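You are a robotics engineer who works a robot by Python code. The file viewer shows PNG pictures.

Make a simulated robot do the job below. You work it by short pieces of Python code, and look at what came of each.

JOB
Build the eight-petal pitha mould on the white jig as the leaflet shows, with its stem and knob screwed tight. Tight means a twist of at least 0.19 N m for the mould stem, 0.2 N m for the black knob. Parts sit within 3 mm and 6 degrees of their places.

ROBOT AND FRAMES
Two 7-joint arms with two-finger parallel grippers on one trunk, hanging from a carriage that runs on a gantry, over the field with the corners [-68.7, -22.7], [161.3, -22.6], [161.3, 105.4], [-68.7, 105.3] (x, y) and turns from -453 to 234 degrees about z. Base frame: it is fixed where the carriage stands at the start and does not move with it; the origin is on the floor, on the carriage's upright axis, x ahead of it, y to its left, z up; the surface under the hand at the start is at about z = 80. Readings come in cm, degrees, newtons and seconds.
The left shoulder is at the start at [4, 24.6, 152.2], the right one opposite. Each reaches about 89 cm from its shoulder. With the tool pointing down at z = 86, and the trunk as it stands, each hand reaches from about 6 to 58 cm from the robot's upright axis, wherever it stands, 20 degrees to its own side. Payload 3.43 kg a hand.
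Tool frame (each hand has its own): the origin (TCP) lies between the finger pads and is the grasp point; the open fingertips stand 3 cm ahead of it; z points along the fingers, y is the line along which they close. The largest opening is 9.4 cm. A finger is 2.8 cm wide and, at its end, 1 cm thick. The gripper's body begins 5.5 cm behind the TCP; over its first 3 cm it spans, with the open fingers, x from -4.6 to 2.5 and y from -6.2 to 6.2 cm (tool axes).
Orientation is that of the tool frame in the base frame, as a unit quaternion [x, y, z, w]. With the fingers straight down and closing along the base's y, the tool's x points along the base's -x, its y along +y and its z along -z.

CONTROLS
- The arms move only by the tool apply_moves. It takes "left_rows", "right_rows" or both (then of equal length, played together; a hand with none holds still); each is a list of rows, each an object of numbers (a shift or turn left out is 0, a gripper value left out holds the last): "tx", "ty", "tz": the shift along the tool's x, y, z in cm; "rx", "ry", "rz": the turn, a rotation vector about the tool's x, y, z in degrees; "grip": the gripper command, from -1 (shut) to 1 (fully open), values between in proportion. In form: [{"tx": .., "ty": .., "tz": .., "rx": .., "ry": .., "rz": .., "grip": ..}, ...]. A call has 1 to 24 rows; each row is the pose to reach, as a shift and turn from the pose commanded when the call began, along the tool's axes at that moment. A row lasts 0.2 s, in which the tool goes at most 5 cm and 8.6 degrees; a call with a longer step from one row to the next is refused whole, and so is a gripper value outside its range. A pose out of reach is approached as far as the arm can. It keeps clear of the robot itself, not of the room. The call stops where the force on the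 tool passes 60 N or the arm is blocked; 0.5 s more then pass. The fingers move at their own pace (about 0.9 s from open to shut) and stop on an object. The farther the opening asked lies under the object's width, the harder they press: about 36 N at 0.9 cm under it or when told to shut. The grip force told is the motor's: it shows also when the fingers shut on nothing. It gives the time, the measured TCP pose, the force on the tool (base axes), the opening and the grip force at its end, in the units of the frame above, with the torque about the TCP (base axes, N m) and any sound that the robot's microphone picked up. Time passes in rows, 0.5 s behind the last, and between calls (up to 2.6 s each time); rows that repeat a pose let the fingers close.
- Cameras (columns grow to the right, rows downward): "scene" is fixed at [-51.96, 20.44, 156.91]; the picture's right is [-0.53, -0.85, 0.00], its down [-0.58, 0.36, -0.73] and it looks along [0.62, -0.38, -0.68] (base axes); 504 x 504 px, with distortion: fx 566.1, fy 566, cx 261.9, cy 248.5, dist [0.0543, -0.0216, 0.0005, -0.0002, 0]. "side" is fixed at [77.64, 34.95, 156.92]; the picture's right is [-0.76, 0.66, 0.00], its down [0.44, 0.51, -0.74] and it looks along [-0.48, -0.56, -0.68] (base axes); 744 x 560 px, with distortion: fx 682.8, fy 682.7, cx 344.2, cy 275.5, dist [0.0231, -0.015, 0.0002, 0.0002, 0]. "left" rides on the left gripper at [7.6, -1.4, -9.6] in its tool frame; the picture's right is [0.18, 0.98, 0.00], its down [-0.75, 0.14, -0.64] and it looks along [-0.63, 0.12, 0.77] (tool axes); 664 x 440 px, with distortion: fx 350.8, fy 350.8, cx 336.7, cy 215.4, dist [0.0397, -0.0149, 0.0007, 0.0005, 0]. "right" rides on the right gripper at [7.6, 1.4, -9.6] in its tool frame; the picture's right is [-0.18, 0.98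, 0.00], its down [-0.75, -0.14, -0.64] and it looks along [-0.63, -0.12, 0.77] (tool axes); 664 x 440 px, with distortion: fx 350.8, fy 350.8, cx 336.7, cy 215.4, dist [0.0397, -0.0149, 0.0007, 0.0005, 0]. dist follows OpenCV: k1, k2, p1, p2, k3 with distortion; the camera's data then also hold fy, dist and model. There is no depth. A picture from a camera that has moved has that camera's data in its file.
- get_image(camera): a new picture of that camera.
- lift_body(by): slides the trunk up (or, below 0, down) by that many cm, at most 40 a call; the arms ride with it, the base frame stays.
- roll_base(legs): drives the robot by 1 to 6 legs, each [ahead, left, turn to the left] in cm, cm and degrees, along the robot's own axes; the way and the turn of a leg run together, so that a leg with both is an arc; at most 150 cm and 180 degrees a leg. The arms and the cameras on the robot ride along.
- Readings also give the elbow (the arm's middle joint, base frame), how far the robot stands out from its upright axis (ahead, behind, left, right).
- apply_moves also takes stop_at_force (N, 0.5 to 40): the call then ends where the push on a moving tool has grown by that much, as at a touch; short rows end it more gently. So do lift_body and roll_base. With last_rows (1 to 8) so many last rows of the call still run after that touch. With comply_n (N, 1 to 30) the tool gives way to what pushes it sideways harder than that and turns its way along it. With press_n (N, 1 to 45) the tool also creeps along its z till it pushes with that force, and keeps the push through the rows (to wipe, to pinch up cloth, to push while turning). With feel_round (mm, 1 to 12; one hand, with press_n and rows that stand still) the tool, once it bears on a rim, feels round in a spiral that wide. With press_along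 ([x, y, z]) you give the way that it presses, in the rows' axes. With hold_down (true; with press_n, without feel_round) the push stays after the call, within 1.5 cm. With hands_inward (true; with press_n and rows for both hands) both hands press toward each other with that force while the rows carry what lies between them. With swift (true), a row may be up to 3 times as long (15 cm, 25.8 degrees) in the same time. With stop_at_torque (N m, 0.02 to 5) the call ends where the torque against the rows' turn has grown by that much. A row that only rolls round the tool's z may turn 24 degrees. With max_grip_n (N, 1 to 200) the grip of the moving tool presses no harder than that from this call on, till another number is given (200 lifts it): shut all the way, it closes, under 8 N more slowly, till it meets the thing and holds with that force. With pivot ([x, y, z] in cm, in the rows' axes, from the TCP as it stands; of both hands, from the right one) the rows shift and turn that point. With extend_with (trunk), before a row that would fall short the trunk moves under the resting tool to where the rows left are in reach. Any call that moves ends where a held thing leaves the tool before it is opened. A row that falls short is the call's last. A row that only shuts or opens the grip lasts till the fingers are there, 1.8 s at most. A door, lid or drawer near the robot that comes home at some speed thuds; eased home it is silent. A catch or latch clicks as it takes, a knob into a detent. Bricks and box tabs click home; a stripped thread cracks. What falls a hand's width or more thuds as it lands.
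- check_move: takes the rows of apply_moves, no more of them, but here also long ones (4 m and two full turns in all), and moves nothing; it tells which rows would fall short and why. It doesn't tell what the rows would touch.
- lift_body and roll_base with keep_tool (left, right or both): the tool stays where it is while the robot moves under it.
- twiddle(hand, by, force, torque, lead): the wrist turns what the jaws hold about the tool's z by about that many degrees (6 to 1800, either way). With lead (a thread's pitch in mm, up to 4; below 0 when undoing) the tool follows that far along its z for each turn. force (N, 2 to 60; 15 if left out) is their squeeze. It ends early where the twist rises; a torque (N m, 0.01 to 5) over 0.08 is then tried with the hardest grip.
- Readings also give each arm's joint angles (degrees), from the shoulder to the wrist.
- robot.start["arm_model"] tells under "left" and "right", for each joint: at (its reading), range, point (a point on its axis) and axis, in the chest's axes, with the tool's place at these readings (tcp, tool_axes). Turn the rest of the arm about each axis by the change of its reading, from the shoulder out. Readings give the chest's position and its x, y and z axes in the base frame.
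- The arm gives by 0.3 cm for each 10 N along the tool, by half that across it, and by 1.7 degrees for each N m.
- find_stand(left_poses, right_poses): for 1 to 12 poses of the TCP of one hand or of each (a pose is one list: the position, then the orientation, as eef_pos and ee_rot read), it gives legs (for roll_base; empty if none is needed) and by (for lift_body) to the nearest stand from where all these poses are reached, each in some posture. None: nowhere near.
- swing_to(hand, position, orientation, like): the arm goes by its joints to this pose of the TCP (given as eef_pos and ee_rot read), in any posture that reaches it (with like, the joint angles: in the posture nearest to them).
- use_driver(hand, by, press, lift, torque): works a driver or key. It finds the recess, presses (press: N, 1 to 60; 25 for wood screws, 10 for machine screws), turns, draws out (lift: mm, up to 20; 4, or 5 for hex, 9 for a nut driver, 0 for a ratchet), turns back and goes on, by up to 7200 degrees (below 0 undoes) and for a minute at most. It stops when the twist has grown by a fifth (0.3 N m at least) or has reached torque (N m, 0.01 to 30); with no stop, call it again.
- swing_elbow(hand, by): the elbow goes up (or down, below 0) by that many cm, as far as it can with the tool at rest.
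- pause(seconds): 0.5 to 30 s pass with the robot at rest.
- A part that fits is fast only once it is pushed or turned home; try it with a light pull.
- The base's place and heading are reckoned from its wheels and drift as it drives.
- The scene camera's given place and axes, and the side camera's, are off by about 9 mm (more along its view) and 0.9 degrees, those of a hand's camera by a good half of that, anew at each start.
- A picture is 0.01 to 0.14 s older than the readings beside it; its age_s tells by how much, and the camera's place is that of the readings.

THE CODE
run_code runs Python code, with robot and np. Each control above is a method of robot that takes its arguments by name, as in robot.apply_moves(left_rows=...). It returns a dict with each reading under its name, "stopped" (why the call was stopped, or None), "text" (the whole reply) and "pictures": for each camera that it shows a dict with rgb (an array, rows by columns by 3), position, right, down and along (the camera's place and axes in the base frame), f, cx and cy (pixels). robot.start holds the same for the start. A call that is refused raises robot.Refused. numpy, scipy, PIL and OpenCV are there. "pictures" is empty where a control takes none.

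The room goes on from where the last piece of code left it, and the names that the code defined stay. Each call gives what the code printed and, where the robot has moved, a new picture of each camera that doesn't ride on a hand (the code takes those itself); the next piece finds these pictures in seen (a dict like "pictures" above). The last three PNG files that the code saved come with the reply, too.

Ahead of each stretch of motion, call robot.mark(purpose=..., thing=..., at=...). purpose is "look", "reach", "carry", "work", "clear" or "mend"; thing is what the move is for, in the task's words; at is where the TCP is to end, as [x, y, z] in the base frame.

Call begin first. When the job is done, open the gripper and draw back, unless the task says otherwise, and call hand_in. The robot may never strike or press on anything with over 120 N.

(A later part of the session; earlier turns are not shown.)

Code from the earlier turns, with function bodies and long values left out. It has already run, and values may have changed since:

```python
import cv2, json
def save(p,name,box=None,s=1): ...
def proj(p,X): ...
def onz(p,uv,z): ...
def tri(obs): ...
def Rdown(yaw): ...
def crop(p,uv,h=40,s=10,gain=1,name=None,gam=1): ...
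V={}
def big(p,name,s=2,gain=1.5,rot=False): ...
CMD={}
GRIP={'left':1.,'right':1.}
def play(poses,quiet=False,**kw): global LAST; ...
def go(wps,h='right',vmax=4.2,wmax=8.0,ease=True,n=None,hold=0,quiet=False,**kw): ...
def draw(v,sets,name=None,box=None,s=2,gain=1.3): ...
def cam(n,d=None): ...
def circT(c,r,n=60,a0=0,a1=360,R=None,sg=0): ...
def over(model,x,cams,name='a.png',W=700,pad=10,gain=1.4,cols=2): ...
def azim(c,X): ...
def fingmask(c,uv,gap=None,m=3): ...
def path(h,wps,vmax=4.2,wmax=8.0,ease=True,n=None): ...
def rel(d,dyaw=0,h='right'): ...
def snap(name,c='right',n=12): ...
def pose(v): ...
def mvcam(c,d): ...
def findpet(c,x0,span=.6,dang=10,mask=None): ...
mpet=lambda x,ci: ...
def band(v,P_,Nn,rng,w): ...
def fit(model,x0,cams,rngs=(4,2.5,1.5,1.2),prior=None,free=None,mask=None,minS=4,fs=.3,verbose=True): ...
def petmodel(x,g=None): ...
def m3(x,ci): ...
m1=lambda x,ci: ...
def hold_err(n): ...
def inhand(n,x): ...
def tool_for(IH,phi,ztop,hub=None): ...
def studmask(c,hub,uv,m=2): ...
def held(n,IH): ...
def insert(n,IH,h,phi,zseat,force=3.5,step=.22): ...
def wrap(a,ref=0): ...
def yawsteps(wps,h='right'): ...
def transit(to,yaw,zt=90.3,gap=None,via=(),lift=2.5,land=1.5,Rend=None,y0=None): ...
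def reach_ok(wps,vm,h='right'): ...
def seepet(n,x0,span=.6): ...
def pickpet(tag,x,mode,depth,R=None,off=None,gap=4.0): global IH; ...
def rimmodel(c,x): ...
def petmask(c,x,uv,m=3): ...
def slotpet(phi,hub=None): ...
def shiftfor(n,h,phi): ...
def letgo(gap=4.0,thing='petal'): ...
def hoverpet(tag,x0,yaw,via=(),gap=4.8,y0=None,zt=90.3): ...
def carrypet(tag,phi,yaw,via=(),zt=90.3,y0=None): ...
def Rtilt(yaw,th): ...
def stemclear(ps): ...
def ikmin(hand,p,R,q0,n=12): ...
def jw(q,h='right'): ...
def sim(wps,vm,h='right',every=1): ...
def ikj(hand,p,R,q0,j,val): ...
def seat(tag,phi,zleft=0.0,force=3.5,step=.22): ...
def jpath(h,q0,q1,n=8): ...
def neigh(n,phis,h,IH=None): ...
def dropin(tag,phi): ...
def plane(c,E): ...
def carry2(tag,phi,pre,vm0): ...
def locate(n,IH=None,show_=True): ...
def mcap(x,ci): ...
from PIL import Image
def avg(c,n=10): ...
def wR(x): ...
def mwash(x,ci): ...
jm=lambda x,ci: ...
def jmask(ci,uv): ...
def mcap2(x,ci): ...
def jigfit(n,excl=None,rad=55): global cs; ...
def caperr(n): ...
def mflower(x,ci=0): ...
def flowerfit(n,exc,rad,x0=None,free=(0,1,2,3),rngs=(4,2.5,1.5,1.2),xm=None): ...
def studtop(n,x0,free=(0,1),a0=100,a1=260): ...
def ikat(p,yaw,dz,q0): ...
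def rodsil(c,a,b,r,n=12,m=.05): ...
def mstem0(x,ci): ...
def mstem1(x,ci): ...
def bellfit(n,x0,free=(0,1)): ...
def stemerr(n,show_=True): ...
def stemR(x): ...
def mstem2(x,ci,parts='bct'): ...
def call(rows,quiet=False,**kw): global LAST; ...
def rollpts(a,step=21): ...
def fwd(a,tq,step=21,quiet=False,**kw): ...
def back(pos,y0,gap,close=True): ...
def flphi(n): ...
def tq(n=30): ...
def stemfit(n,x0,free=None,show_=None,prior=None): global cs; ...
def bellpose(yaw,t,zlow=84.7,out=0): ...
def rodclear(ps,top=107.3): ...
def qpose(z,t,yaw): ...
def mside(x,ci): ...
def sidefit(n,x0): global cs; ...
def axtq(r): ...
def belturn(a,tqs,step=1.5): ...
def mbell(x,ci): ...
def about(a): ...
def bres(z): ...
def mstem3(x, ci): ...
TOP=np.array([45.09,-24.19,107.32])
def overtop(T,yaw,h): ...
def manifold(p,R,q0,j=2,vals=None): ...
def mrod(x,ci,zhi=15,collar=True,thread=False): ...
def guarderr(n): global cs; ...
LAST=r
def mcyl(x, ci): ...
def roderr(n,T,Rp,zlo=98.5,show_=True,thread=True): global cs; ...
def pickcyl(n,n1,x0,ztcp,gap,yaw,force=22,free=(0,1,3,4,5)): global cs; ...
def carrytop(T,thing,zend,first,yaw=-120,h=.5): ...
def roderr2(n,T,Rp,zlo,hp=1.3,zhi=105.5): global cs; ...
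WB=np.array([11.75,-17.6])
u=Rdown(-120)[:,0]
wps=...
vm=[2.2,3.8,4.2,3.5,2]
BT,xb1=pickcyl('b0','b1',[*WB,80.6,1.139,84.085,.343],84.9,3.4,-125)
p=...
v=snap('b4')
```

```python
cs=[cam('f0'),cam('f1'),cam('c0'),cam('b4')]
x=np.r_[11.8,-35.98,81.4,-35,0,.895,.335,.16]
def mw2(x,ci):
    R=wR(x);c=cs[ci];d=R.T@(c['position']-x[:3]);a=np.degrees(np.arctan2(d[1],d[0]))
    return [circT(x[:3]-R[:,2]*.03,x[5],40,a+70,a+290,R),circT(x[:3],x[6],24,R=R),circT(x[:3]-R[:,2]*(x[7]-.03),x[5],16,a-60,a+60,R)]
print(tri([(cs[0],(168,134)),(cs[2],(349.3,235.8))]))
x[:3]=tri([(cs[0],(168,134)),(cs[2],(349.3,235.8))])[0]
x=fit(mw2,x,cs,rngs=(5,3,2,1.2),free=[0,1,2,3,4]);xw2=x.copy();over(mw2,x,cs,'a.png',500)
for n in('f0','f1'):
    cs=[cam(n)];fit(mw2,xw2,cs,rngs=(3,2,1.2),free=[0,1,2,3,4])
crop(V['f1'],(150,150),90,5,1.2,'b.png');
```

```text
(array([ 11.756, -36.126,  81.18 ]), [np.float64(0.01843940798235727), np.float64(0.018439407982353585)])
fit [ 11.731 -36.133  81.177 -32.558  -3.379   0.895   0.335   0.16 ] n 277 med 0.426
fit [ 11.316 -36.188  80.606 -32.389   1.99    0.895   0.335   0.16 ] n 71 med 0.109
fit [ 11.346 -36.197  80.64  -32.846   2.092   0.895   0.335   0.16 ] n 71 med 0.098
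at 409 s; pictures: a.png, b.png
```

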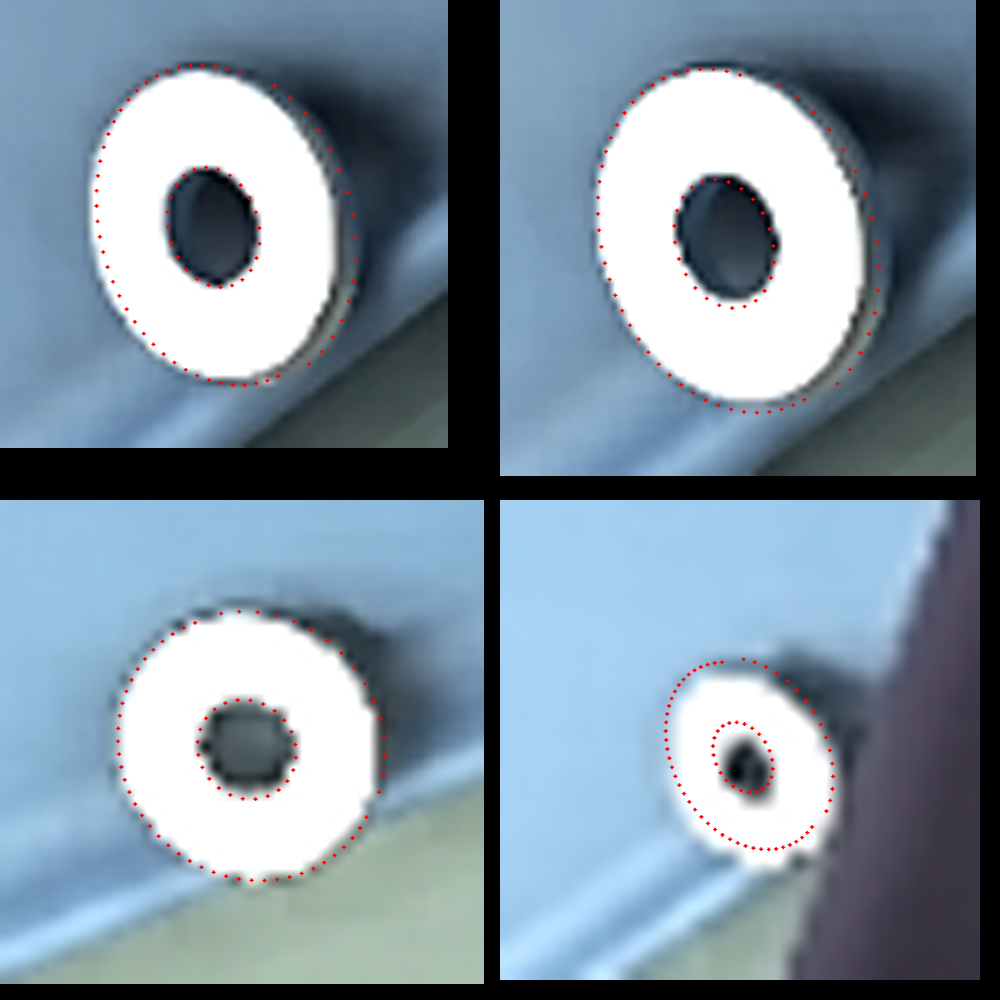

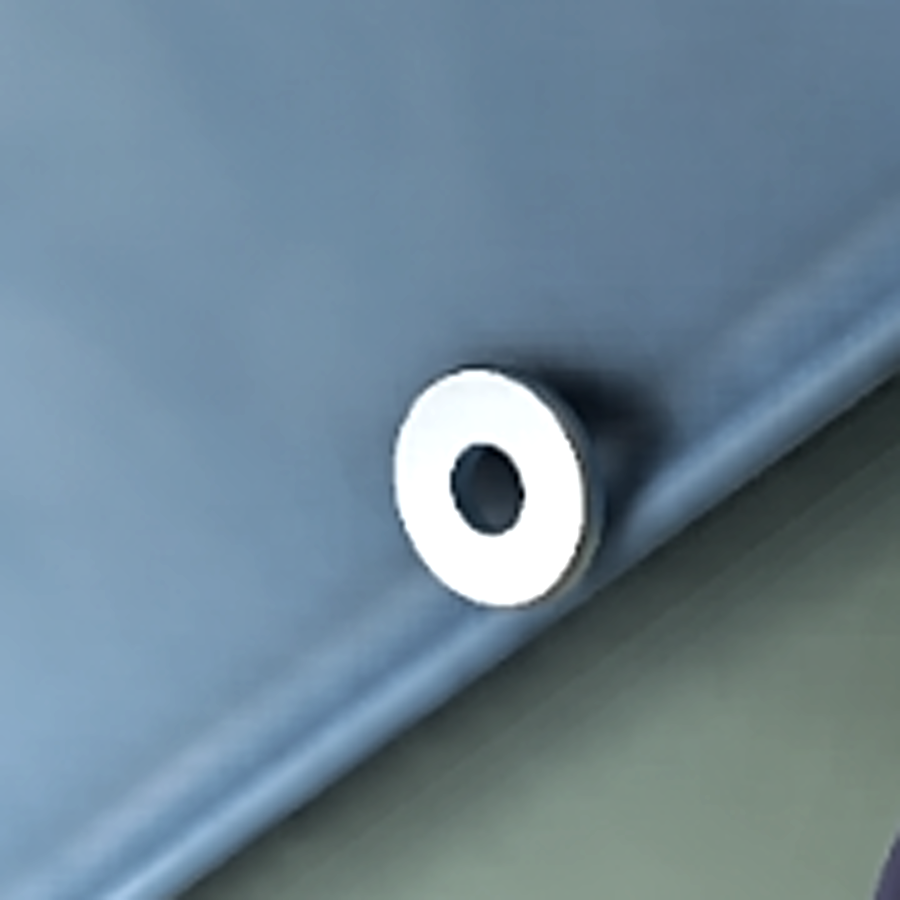

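```python
letgo(3.7,'wooden grip');snap('b5')
RW=Rtilt(-90,-36);nW=wR([0,0,0,-33,0])[:,2];Wb=np.array([11.75,-36.13,81.18])-nW*.16
PW=Wb-RW@[.75,0,3.02];print(PW)
p=CMD['right'][0];u=Rdown(-120)[:,0]
wps=[(p-u*3.9+[0,0,1.2],None,None),((35.5,-28,105.5),-118,None),((17,-30.5,93),Rtilt(-97,-27),2.7),(PW-RW[:,2]*4.5+[.3,0,0],RW,None),(PW-RW[:,2]*1.2,RW,None)];vm=[2.2,3.8,4.2,3.2,1.6]
print(rodclear(path('right',wps,vm),107.4));sim(wps,vm,every=3)
if reach_ok(wps,vm):
    robot.mark(purpose='reach',thing='washer',at=[float(a) for a in PW])
    go(wps,vmax=vm,hold=1);print(LAST['right_elbow'])
    v=snap('w2a');big(v,'a.png',gain=1.2)
```

```text
[ 11.75  -35.049  83.93 ]
[ 5.   5.6  6.1  6.   6.3  7.  10.  12.7 15.3 18.4 21.2 23.6 25.9 26.2 26.3 26.4]
[ 44.6 -24.8 106.9] [ 13.  -8. -30.  84.  -2. -99.  93.] elbow [ 13.  -7. 124.] j5 [ 38. -21. 125.]
[ 38.6 -27.8 106.5] [   8.   -4.  -23.   91.   -4. -100.   86.] elbow [ 10.  -6. 122.] j5 [ 32. -24. 124.]
[ 28.7 -28.9 100.9] [ -1.  11. -26.  98.  -8. -88.  85.] elbow [ -1.  -6. 122.] j5 [ 22. -22. 120.]
[ 18.8 -30.3  94.2] [  2.  36. -50.  96.   3. -69.  91.] elbow [-12. -13. 127.] j5 [ 13. -20. 114.]
[ 12.2 -32.4  87.7] [  9.  41. -74.  82.  25. -51.  87.] elbow [-12. -16. 128.] j5 [  6. -18. 107.]
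[ 11.8 -34.3  84.9] [ 10.  38. -73.  72.  21. -45.  89.] elbow [-11. -16. 127.] j5 [  6. -20. 105.]
16 every row is in reach
t=413.5 stopped=None
 right pos=[11.84, -34.53, 84.76] yaw=-90.00 z=[-0.004 -0.59  -0.807] F=[-1.4, -0.3, 0.4] T=[0.0, -0.01, 0.0] gap=2.65 gf=0.1 q=[8.6, 36.8, -70.3, 71.9, 22.0, -44.9, 86.3] 
  ["right joints allow a turn about the tool's z of: [170.0, -340.0]", 'stops so far: 2, the hardest at 66 N']
  cmd [ 11.75  -34.343  84.901] err [ 0.09  -0.187 -0.141] trunk [-70.7, 7.4]
[-10.51, -15.26, 126.93]
at 413 s; pictures: scene, side, a.png
```

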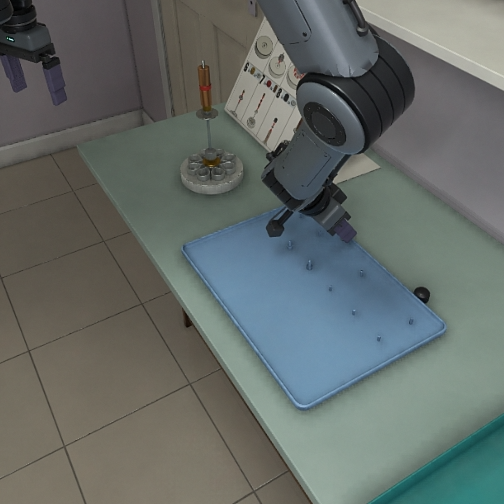

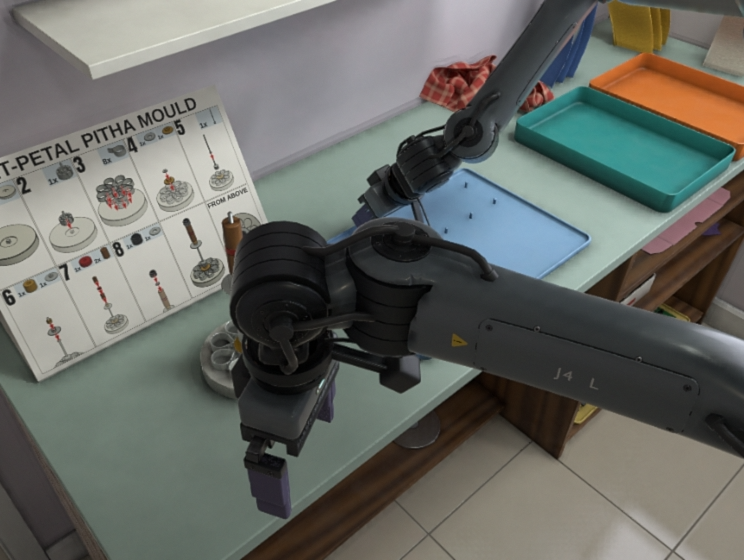

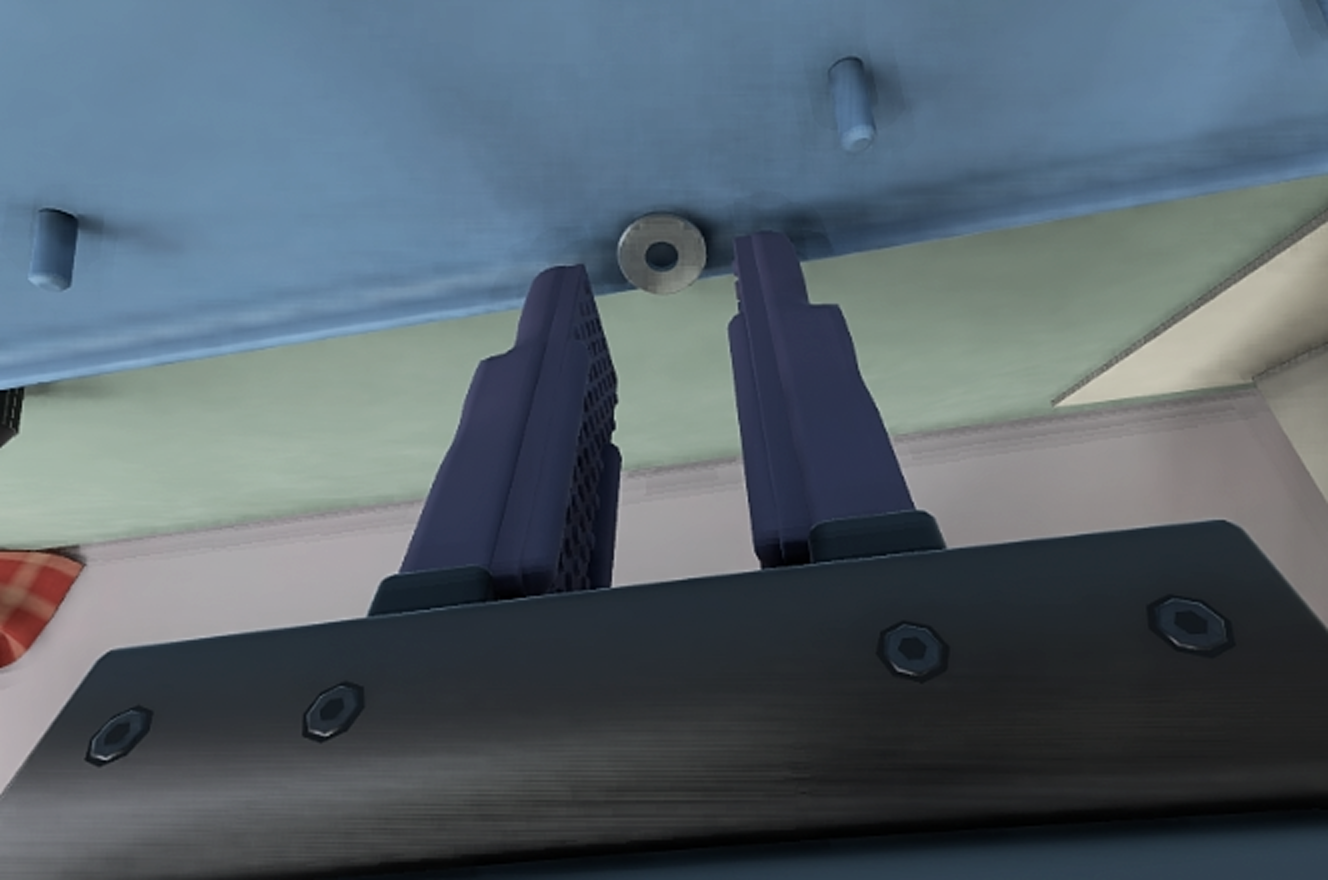

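```python
cs=[cam('w2a'),cam('f0'),cam('f1'),cam('c0')];p,R=pose(V['w2a'])
x=fit(mw2,xw2,cs,rngs=(6,4,2,1.2),free=[0,1,2,3,4]);xw2=x.copy();print(R.T@(x[:3]-p))
cs=[cam('w2a')]
x=fit(mw2,xw2,cs,rngs=(3,2,1.2),free=[0,2,3,4,5,6]);print(R.T@(x[:3]-p));xw2a=x.copy()
over(mw2,x,cs,'a.png',cols=1);print(p)
```

```text
fit [ 11.777 -36.122  81.196 -34.216  -0.333   0.895   0.335   0.16 ] n 284 med 0.325
[ 0.786 -0.051  3.907]
fit [ 11.779 -36.122  81.202 -32.871   0.244   0.895   0.335   0.16 ] n 79 med 0.123
[ 0.782 -0.049  3.902]
[ 11.844 -34.452  84.814]
at 413 s; pictures: a.png
```

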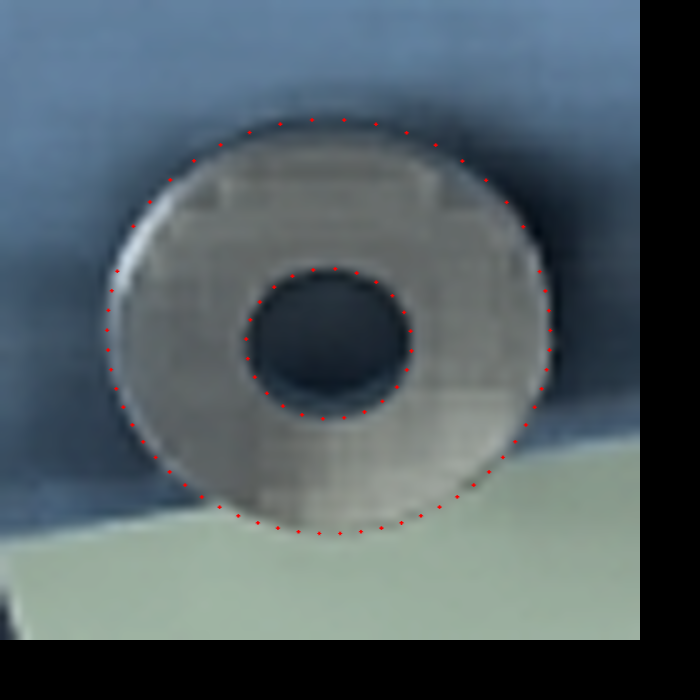

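```python
p,R=CMD['right']
go([(p+R@[0,-.04,.6],None,2.35),(p+R@[0,-.04,1.4],None,2.35)],vmax=[.3,.11],ease=False,stop_at_force=2.5)
v=snap('w2b');cs=[cam('w2b')];p,R=pose(v)
x=fit(mw2,xw2a,cs,rngs=(5,3,2,1.2),free=[0,2,3,4,5],mask=lambda ci,uv:fingmask(cs[ci],uv,m=1));print(R.T@(x[:3]-p));xw2b=x.copy()
crop(v,(334,140),60,7,1.4,'a.png');
```

```text
t=416.1 stopped=stopped in row 10 (right hand): the force on the tool changed by as much as was asked; the commanded pose now lies on the row's line, as far along as the tool got
 right pos=[11.9, -35.24, 83.96] yaw=-89.97 z=[-0.002 -0.589 -0.808] F=[0.7, 0.8, 0.4] T=[-0.06, 0.02, -0.02] gap=2.33 gf=0.0 q=[9.1, 35.2, -69.7, 68.4, 21.0, -43.0, 86.7] 
  ["right joints allow a turn about the tool's z of: [170.0, -340.0]", 'stops so far: 2, the hardest at 66 N', "stopped in row 10 (right hand): the force on the tool changed by as much as was asked; the commanded pose now lies on the row's line, as far along as the tool got"]
  cmd [ 11.9  -35.24  83.96] err [0. 0. 0.] trunk [-70.7, 7.4]
fit [ 11.782 -36.122  81.233 -29.618  -0.058   0.897   0.335   0.16 ] n 76 med 0.112
[ 0.806 -0.128  2.764]
at 416 s; pictures: scene, side, a.png
```

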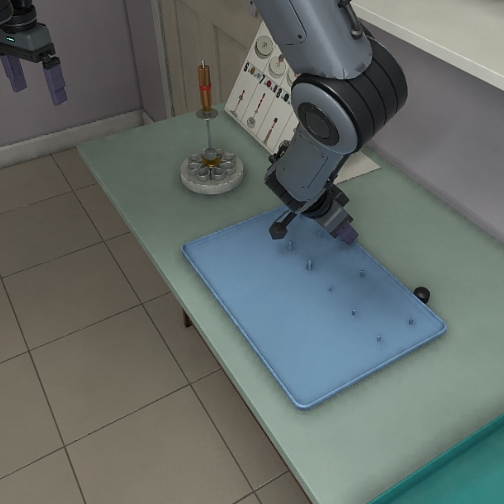

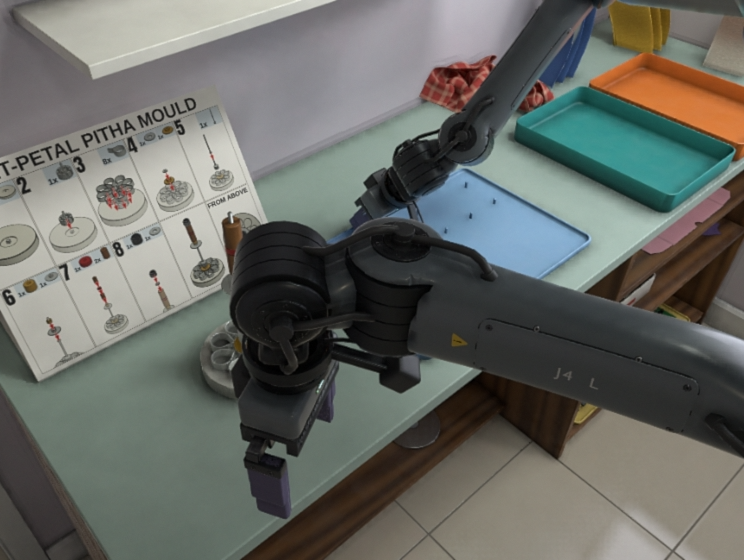

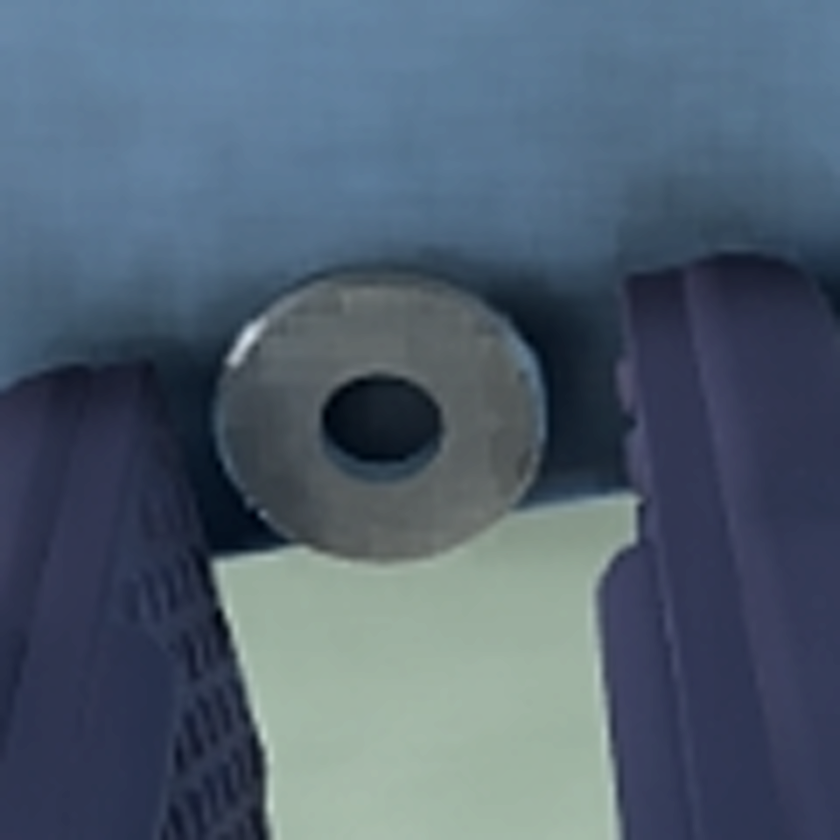

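```python
import inspect
print(list(V.keys()))
print(xw2b)
v=snap('w2c');c=cam('w2c');p,R=pose(v);print(p,R)
print(R.T@(xw2b[:3]-p))
cs=[c]
a=over(mw2,xw2b,cs,None,600,cols=1)
save(a,'a.png')
save(v['rgb'].astype(np.uint8) if 'rgb' in v else c['rgb'],'b.png')
```

```text
['r1', 'l1', 'r2', 'r3', 'r4', 'r5', 'r6', 'r7', 'r8', 'r9', 'r0', 'r10', 'r11', 'p1a', 'p1b', 'p1c', 'p1d', 'p1e', 'p1f', 'p1g', 'p2a', 'p2b', 'p2c', 'p2d', 'p2e', 'p2f', 'p3a', 'p3b', 'p3c', 'p3d', 'p3e', 'p3f', 'side1', 'p6a', 'p6x', 'p6b', 'p6c', 'p6d', 'p6f', 'p4a', 'p4b', 'p4c', 'p4d', 'p4e', 'p4f', 'p4g', 'p7w', 'p7a', 'p7b', 'p7c', 'p7d', 'p7f', 'p7g', 'p8a', 'p8b', 'p8c', 'p8d', 'p8f', 'p8g', 'p5a', 'p5b', 'p5c', 'p5d', 'p5f', 'p5g', 'c0', 'c1', 'c2', 'c3', 'c4', 'c5', 'c6', 'w1a', 'w1b', 'w1c', 'w1d', 'w1e', 'w1f', 'w1g', 's0', 's1', 's2', 's3', 's4', 's5', 's6', 's7', 's8', 's9', 's10', 's11', 's12', 's13', 's14', 's15', 's16', 's17', 's18', 's19', 's20', 's21', 's22', 'g0', 'g1', 'g2', 'left1', 'g2b', 'g3', 'g4', 'g5', 'g6', 'g7', 'f0', 'f1', 'f2', 'f3', 'f4', 'f5', 'a0', 'a1', 'a2', 'a3', 'a4', 'a5', 'r0n', 'r1n', 'r2n', 'r3n', 'r4n', 'r5n', 'r6n', 'b0', 'b1', 'b2', 'b3', 'b4', 'b5', 'w2a', 'w2b']
[ 11.782 -36.122  81.233 -29.618  -0.058   0.897   0.335   0.16 ]
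[ 11.921 -35.144  83.94 ] [[-0.003  1.    -0.003]
 [ 0.808  0.    -0.589]
 [-0.589 -0.004 -0.808]]
[ 0.806 -0.128  2.764]
at 416 s; pictures: a.png, b.png
```

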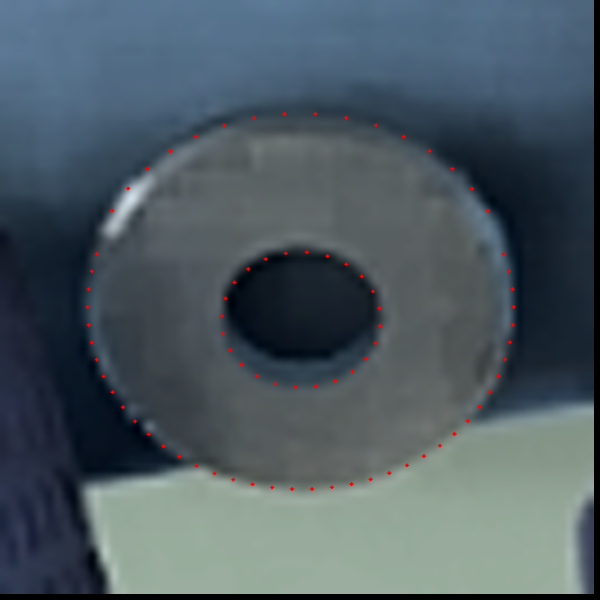

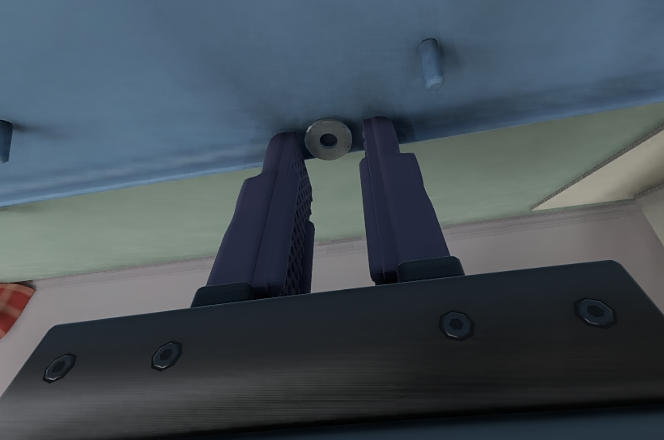

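```python
p,R=CMD['right'];p=p+R[:,1]*(-.1)
robot.mark(purpose='reach',thing='washer',at=[float(a) for a in p])
play({'right':[(p,R,GRIP['right']),(p,R,-1),(p,R,-1)]},press_n=2,max_grip_n=14)
v=snap('w2d');cs=[cam('w2d')];p,R=pose(v)
x=fit(mw2,xw2b,cs,rngs=(6,4,2,1.2),free=[0,1,2,3,4],mask=lambda ci,uv:fingmask(cs[ci],uv,m=1));print(R.T@(x[:3]-p),R.T@wR(x)[:,2]);xw2d=x
over(mw2,x,cs,'a.png',700,cols=1,pad=25)
```

```text
t=417.9 stopped=None
 right pos=[11.74, -35.23, 83.95] yaw=-89.97 z=[-0.002 -0.589 -0.808] F=[-0.3, 0.4, 0.2] T=[0.01, -0.02, -0.01] gap=1.63 gf=13.4 q=[9.0, 35.4, -69.6, 68.5, 21.0, -42.9, 86.7] 
  ["right joints allow a turn about the tool's z of: [170.0, -340.0]", 'stops so far: 2, the hardest at 66 N']
  cmd [ 11.74 -35.23  83.95] err [0. 0. 0.] trunk [-70.7, 7.4]
fit [ 11.708 -36.308  81.133 -32.385   0.265   0.897   0.335   0.16 ] n 54 med 0.135
[ 0.726 -0.032  2.944] [-0.064  0.001 -0.998]
at 418 s; pictures: scene, side, a.png
```

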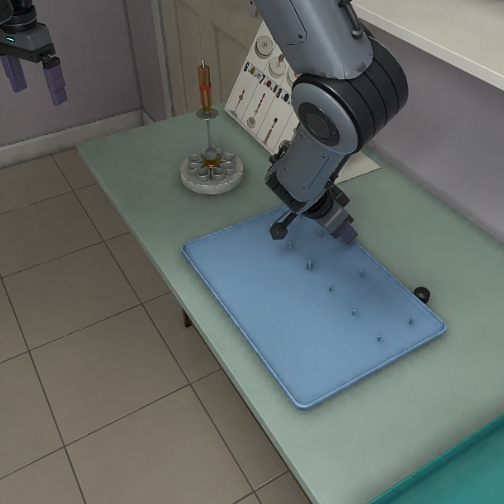

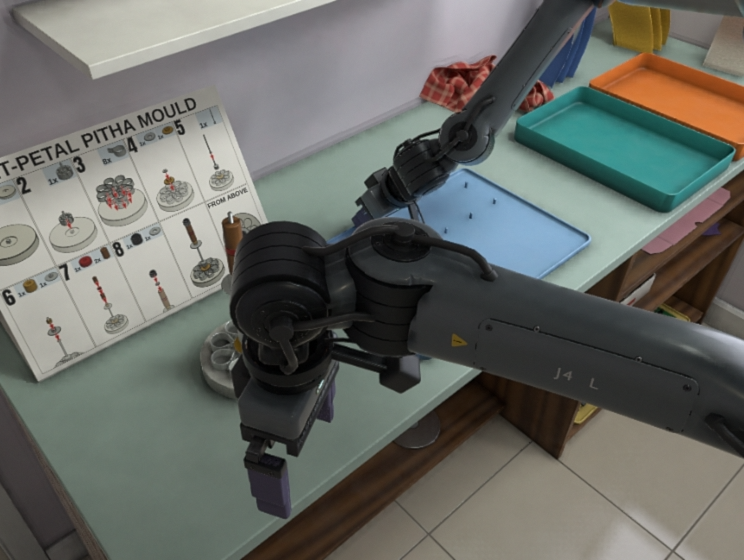

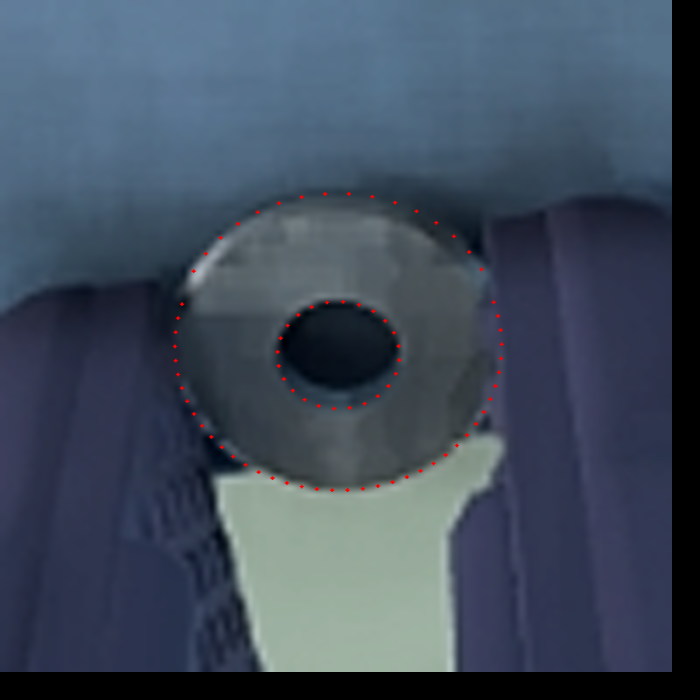

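```python
p,R=CMD['right']
wps=[(p-R[:,2]*2.2,R,None),((17,-30.5,93),Rtilt(-97,-22),None),((26,-28.8,97),-118,None)];vm=[1.2,3.8,4.2]
print(reach_ok(wps,vm));q=sim(wps,vm)
for k in ['b3','b4','b2','b5','w2a']:
    print(k,V[k]['q'],pose(V[k])[0].round(1))
```

```text
10 every row is in reach
True
[ 11.7 -35.   84.3] [  9.  36. -69.  70.  21. -43.  87.] elbow [-10. -15. 127.] j5 [  6. -20. 104.]
[ 11.7 -34.4  85.1] [  8.  37. -70.  73.  22. -45.  86.] elbow [-11. -15. 127.] j5 [  6. -20. 105.]
[ 12.4 -33.5  86.7] [  7.  39. -68.  78.  20. -49.  87.] elbow [-12. -15. 128.] j5 [  7. -20. 106.]
[ 14.4 -32.2  89.4] [  5.  40. -61.  87.  10. -56.  90.] elbow [-13. -15. 128.] j5 [  9. -21. 110.]
[ 16.4 -30.9  92.2] [  2.  39. -51.  93.  -3. -63.  95.] elbow [-13. -14. 127.] j5 [ 10. -22. 113.]
[ 18.6 -30.2  93.7] [ -2.  32. -38.  94. -15. -69.  99.] elbow [-11. -11. 126.] j5 [ 12. -23. 115.]
[ 20.9 -29.8  94.7] [ -4.  23. -27.  93. -25. -73. 100.] elbow [ -8.  -8. 124.] j5 [ 14. -24. 116.]
[ 23.2 -29.3  95.7] [ -4.  14. -17.  92. -31. -79. 100.] elbow [ -3.  -6. 122.] j5 [ 16. -25. 116.]
[ 25.2 -28.9  96.7] [ -3.   6.  -9.  90. -35. -84. 100.] elbow [  1.  -4. 122.] j5 [ 18. -26. 116.]
[ 26.  -28.8  97. ] [ -3.   3.  -7.  90. -35. -86.  99.] elbow [  2.  -4. 121.] j5 [ 19. -26. 117.]
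b3 [  13.7   -9.1  -30.8   89.7   -2.1 -106.    93.4] [ 45.1 -24.3 111.8]
b4 [ 12.9  -8.3 -31.3  83.1  -1.5 -98.3  93.1] [ 45.  -24.2 106.7]
b2 [  13.7   -9.2  -31.    90.    -2.1 -106.4   93.6] [ 45.1 -24.1 112. ]
b5 [ 12.9  -8.3 -31.3  83.1  -1.5 -98.3  93.1] [ 45.  -24.2 106.7]
w2a [  8.6  36.8 -70.3  71.9  22.  -44.9  86.3] [ 11.8 -34.5  84.8]
at 418 s; pictures: scene, side
```

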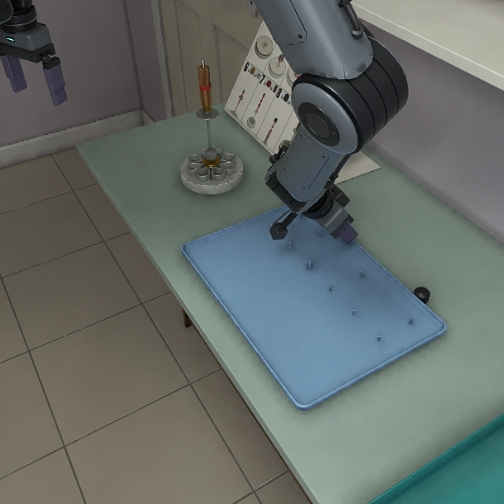

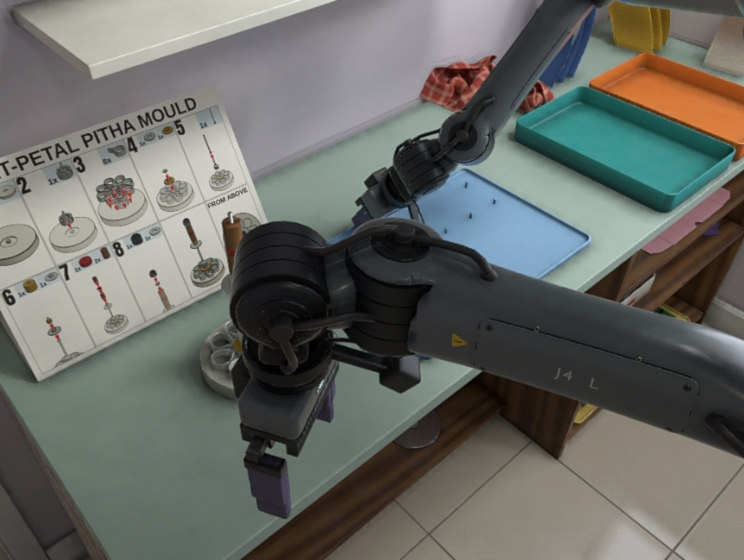

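```python
p,R=CMD['right'];pe=p-R[:,2]*2.4
robot.mark(purpose='carry',thing='washer',at=[45.1,-24.2,109.0])
go([(pe,R,None)],vmax=1.2)
v=snap('w2e');cs=[cam('w2e')];p1,R1=pose(v)
x0=xw2d.copy();x0[:3]+=p1-pose(V['w2d'])[0]
x=fit(mw2,x0,cs,rngs=(6,4,2,1.2),free=[0,1,2,3,4],mask=lambda ci,uv:fingmask(cs[ci],uv,m=1));print(R1.T@(x[:3]-p1),R1.T@wR(x)[:,2]);xw2e=x
over(mw2,x,cs,'a.png',700,cols=1,pad=25)
```

```text
t=419.1 stopped=None
 right pos=[11.84, -33.93, 85.81] yaw=-89.95 z=[-0.001 -0.588 -0.809] F=[0.8, -0.3, -0.7] T=[0.01, 0.0, 0.0] gap=1.63 gf=12.8 q=[7.5, 38.2, -70.0, 75.3, 23.4, -46.5, 85.1] 
  ["right joints allow a turn about the tool's z of: [170.0, -340.0]", 'stops so far: 2, the hardest at 66 N']
  cmd [ 11.74  -33.819  85.892] err [ 0.1   -0.111 -0.082] trunk [-70.7, 7.4]
fit [ 11.716 -35.161  82.871 -34.355  -0.559   0.897   0.335   0.16 ] n 50 med 0.195
[ 0.619 -0.045  3.167] [-0.03  -0.011 -0.999]
at 419 s; pictures: scene, side, a.png
```

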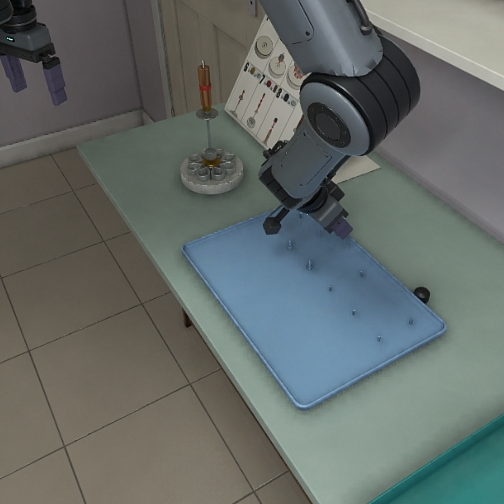

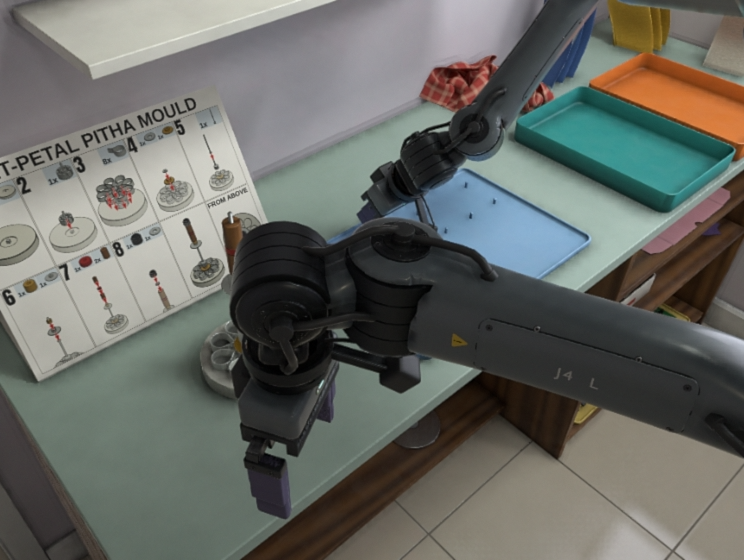

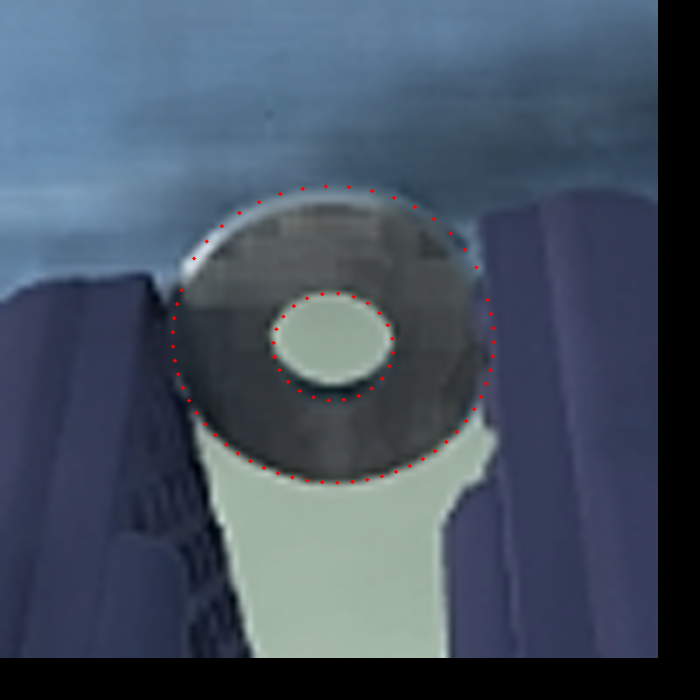

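```python
wps=[((17,-30.5,93),Rtilt(-97,-22),None),((27,-28.6,98),-120,None)];vm=[3.8,4.2]
if reach_ok(wps,vm):
    go(wps,vmax=vm);print(LAST['right_elbow'])
    v=snap('w2f');save(v,'b.png')
```

```text
8 every row is in reach
t=421.2 stopped=None
 right pos=[27.11, -28.43, 97.95] yaw=-119.84 z=[-0.005  0.004 -1.   ] F=[0.0, 0.4, -0.1] T=[0.01, 0.0, -0.02] gap=1.63 gf=13.1 q=[-3.3, 1.4, -8.7, 91.4, -24.7, -88.0, 92.7] 
  ["right joints allow a turn about the tool's z of: [170.0, -360.0]", 'stops so far: 2, the hardest at 66 N']
  cmd [ 27.  -28.6  98. ] err [ 0.11  0.17 -0.05] trunk [-70.7, 7.4]
[2.48, -3.01, 121.42]
at 421 s; pictures: scene, side, b.png
```

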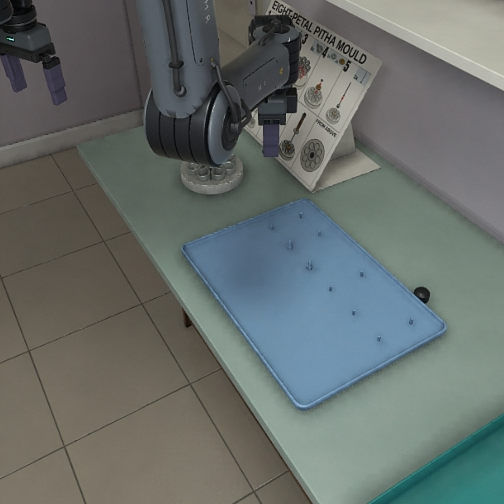

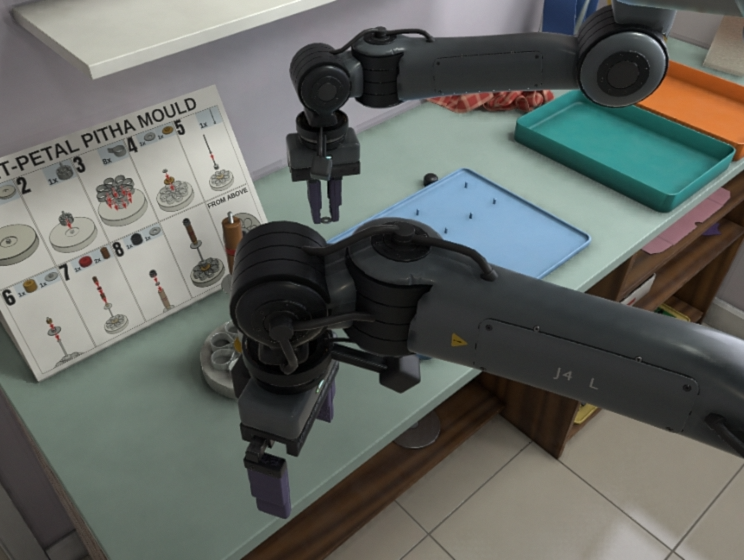

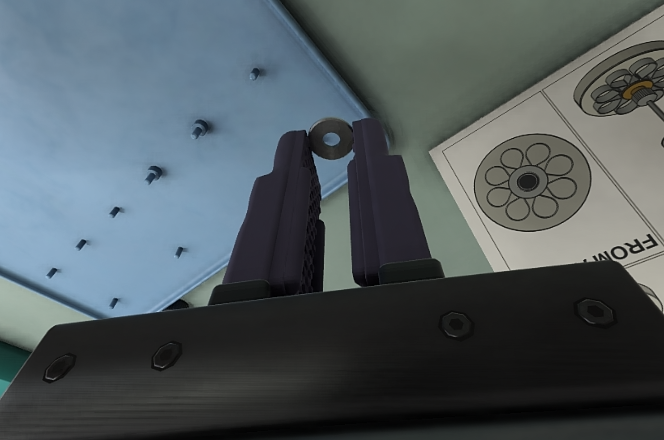

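```python
cs=[cam('w2f')];p1,R1=pose(V['w2f'])
x0=xw2e.copy();x0[:3]=p1+R1@[.75,-.03,2.85];x0[3:5]=0
x=fit(mw2,x0,cs,rngs=(4,2,1.2),free=[0,1,3,4],mask=lambda ci,uv:fingmask(cs[ci],uv,m=1));print(R1.T@(x[:3]-p1),R1.T@wR(x)[:,2])
x=fit(mw2,x,cs,rngs=(2,1.2),free=[0,1,2,3,4],mask=lambda ci,uv:fingmask(cs[ci],uv,m=1));print(R1.T@(x[:3]-p1),R1.T@wR(x)[:,2])
over(mw2,x,cs,'a.png',700,cols=1,pad=25)
Tw=np.array([.77,-.03,3.0])
H=overtop(Tw,-120,.5);print(H)
wps=[(H+[-9.5,-1.5,-1.6],-120,None),(H+[-3.5,0,1.0],-120,None),(H+[-.6,0,.5],-120,None),(H,-120,None)];vm=[4.2,3.6,2,.9]
if reach_ok(wps,vm):
    robot.mark(purpose='carry',thing='washer',at=[float(H[0]),float(H[1]),109.05])
    go(wps,vmax=vm,hold=1);print(LAST['right_elbow'])
    v=snap('w2g');save(crop(v,(332,130),75,6,1.4),'b.png')
```

```text
fit [ 27.4   -27.797  95.06    3.68   -2.844   0.897   0.335   0.16 ] n 52 med 0.147
[ 0.787 -0.017  2.85 ] [-0.079 -0.017 -0.997]
fit [ 27.323 -27.885  94.829   1.94   -1.379   0.897   0.335   0.16 ] n 51 med 0.163
[ 0.672 -0.038  3.081] [-0.04  -0.01  -0.999]
[ 44.731 -24.872 110.82 ]
10 every row is in reach
t=424.0 stopped=None
 right pos=[44.66, -24.72, 110.82] yaw=-119.84 z=[-0.005  0.001 -1.   ] F=[0.3, -0.2, 0.2] T=[0.0, -0.03, 0.01] gap=1.63 gf=13.4 q=[13.9, -8.4, -31.2, 88.5, 0.9, -105.0, 90.6] 
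  ["right joints allow a turn about the tool's z of: [130.0, -20.0]", 'stops so far: 2, the hardest at 66 N']
  cmd [ 44.731 -24.872 110.82 ] err [-0.071  0.152  0.   ] trunk [-70.7, 7.4]
[13.57, -7.96, 123.58]
at 424 s; pictures: scene, side, a.png, b.png
```

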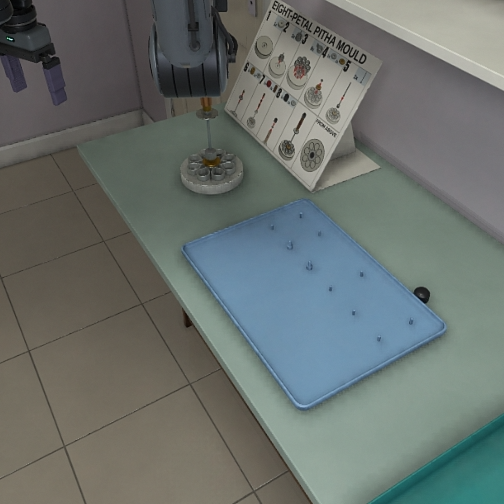

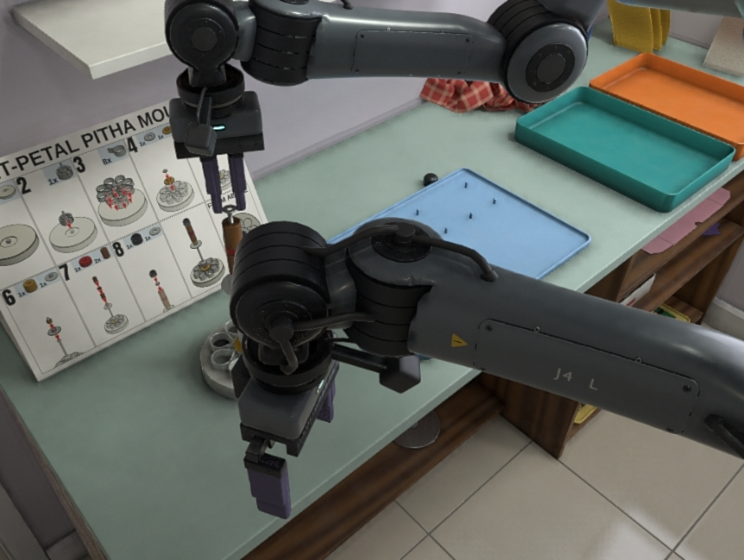

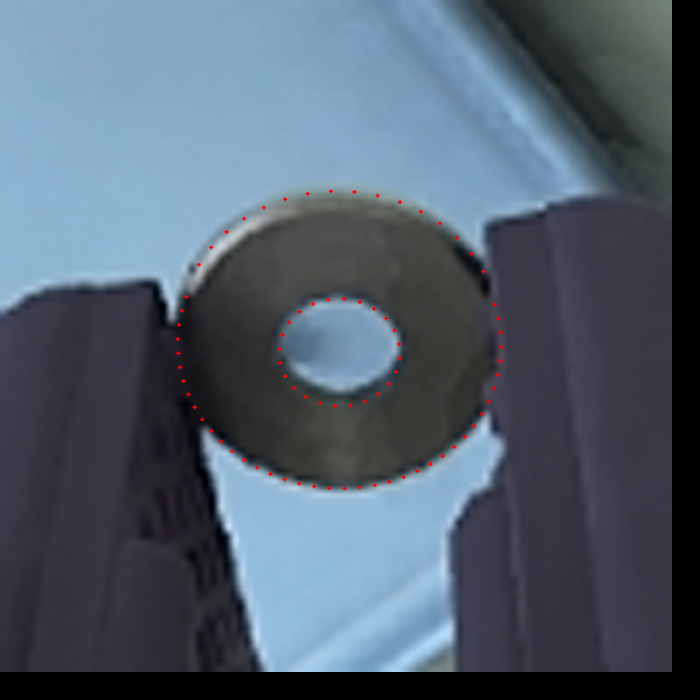

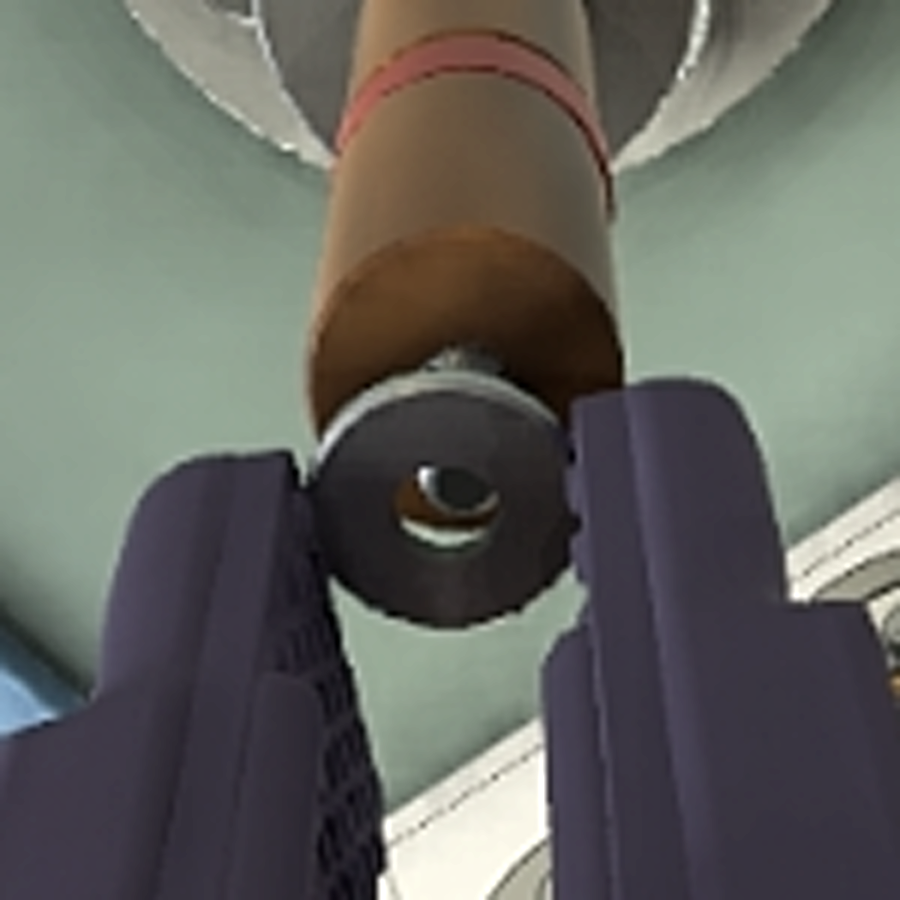

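```python
def wmeas(n,zt=2.85):
    global cs
    cs=[cam(n)];c=cs[0];p,R=pose(V[n])
    x0=xw2e.copy();x0[:3]=p+R@[.78,-.03,zt];x0[3:5]=[2,-1.5]
    x=fit(mw2,x0,cs,rngs=(2,1.2),free=[0,1],mask=lambda ci,uv:fingmask(c,uv,m=1),verbose=False)
    a=azim(c,TOP)
    hull=cv2.convexHull(proj(c,circT(x[:3],.95,40)[0]).astype(np.float32))
    mk=lambda ci,uv:fingmask(c,uv,m=2)&np.array([cv2.pointPolygonTest(hull,(float(a),float(b_)),True)<-1.5 for a,b_ in uv])
    mwd=lambda y,ci:[circT((y[0],y[1],y[2]),1.14,40,a-100,a+100)]+rodsil(c,(y[0],y[1],102),(y[0],y[1],105.7),1.14,12)
    y=fit(mwd,np.r_[TOP[:2],105.92],cs,rngs=(3,2,1.2),free=[0,1],mask=mk,minS=2)
    print('washer',x[:3].round(3),'tool',(R.T@(x[:3]-p)).round(3),'wood',y.round(3),'err tool',(R.T@(np.r_[y[:2],TOP[2]]-x[:3])).round(3))
    draw(c,[proj(c,np.vstack([k[0] for k in mw2(x,0)])),proj(c,np.vstack([k[0] for k in mwd(y,0)])),proj(c,circT((y[0],y[1],TOP[2]),.2,16)[0])],'a.png',(290,80,380,170),10,1.6)
    return x,y
x,y=wmeas('w2g')
c=cam('w2g');p,R=pose(V['w2g'])
tp=onz(c,(257+464/6-.5,55+486/6-.5),TOP[2]);print(tp,R.T@(tp-x[:3]))
```

```text
fit [ 45.106 -24.148 105.92 ] n 51 med 0.108
washer [ 45.084 -24.01  107.982] tool [ 0.8   -0.016  2.85 ] wood [ 45.106 -24.148 105.92 ] err tool [-0.109  0.091  0.661]
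[ 45.063 -24.199 107.32 ] [-0.174  0.08   0.661]
at 424 s; pictures: a.png
```

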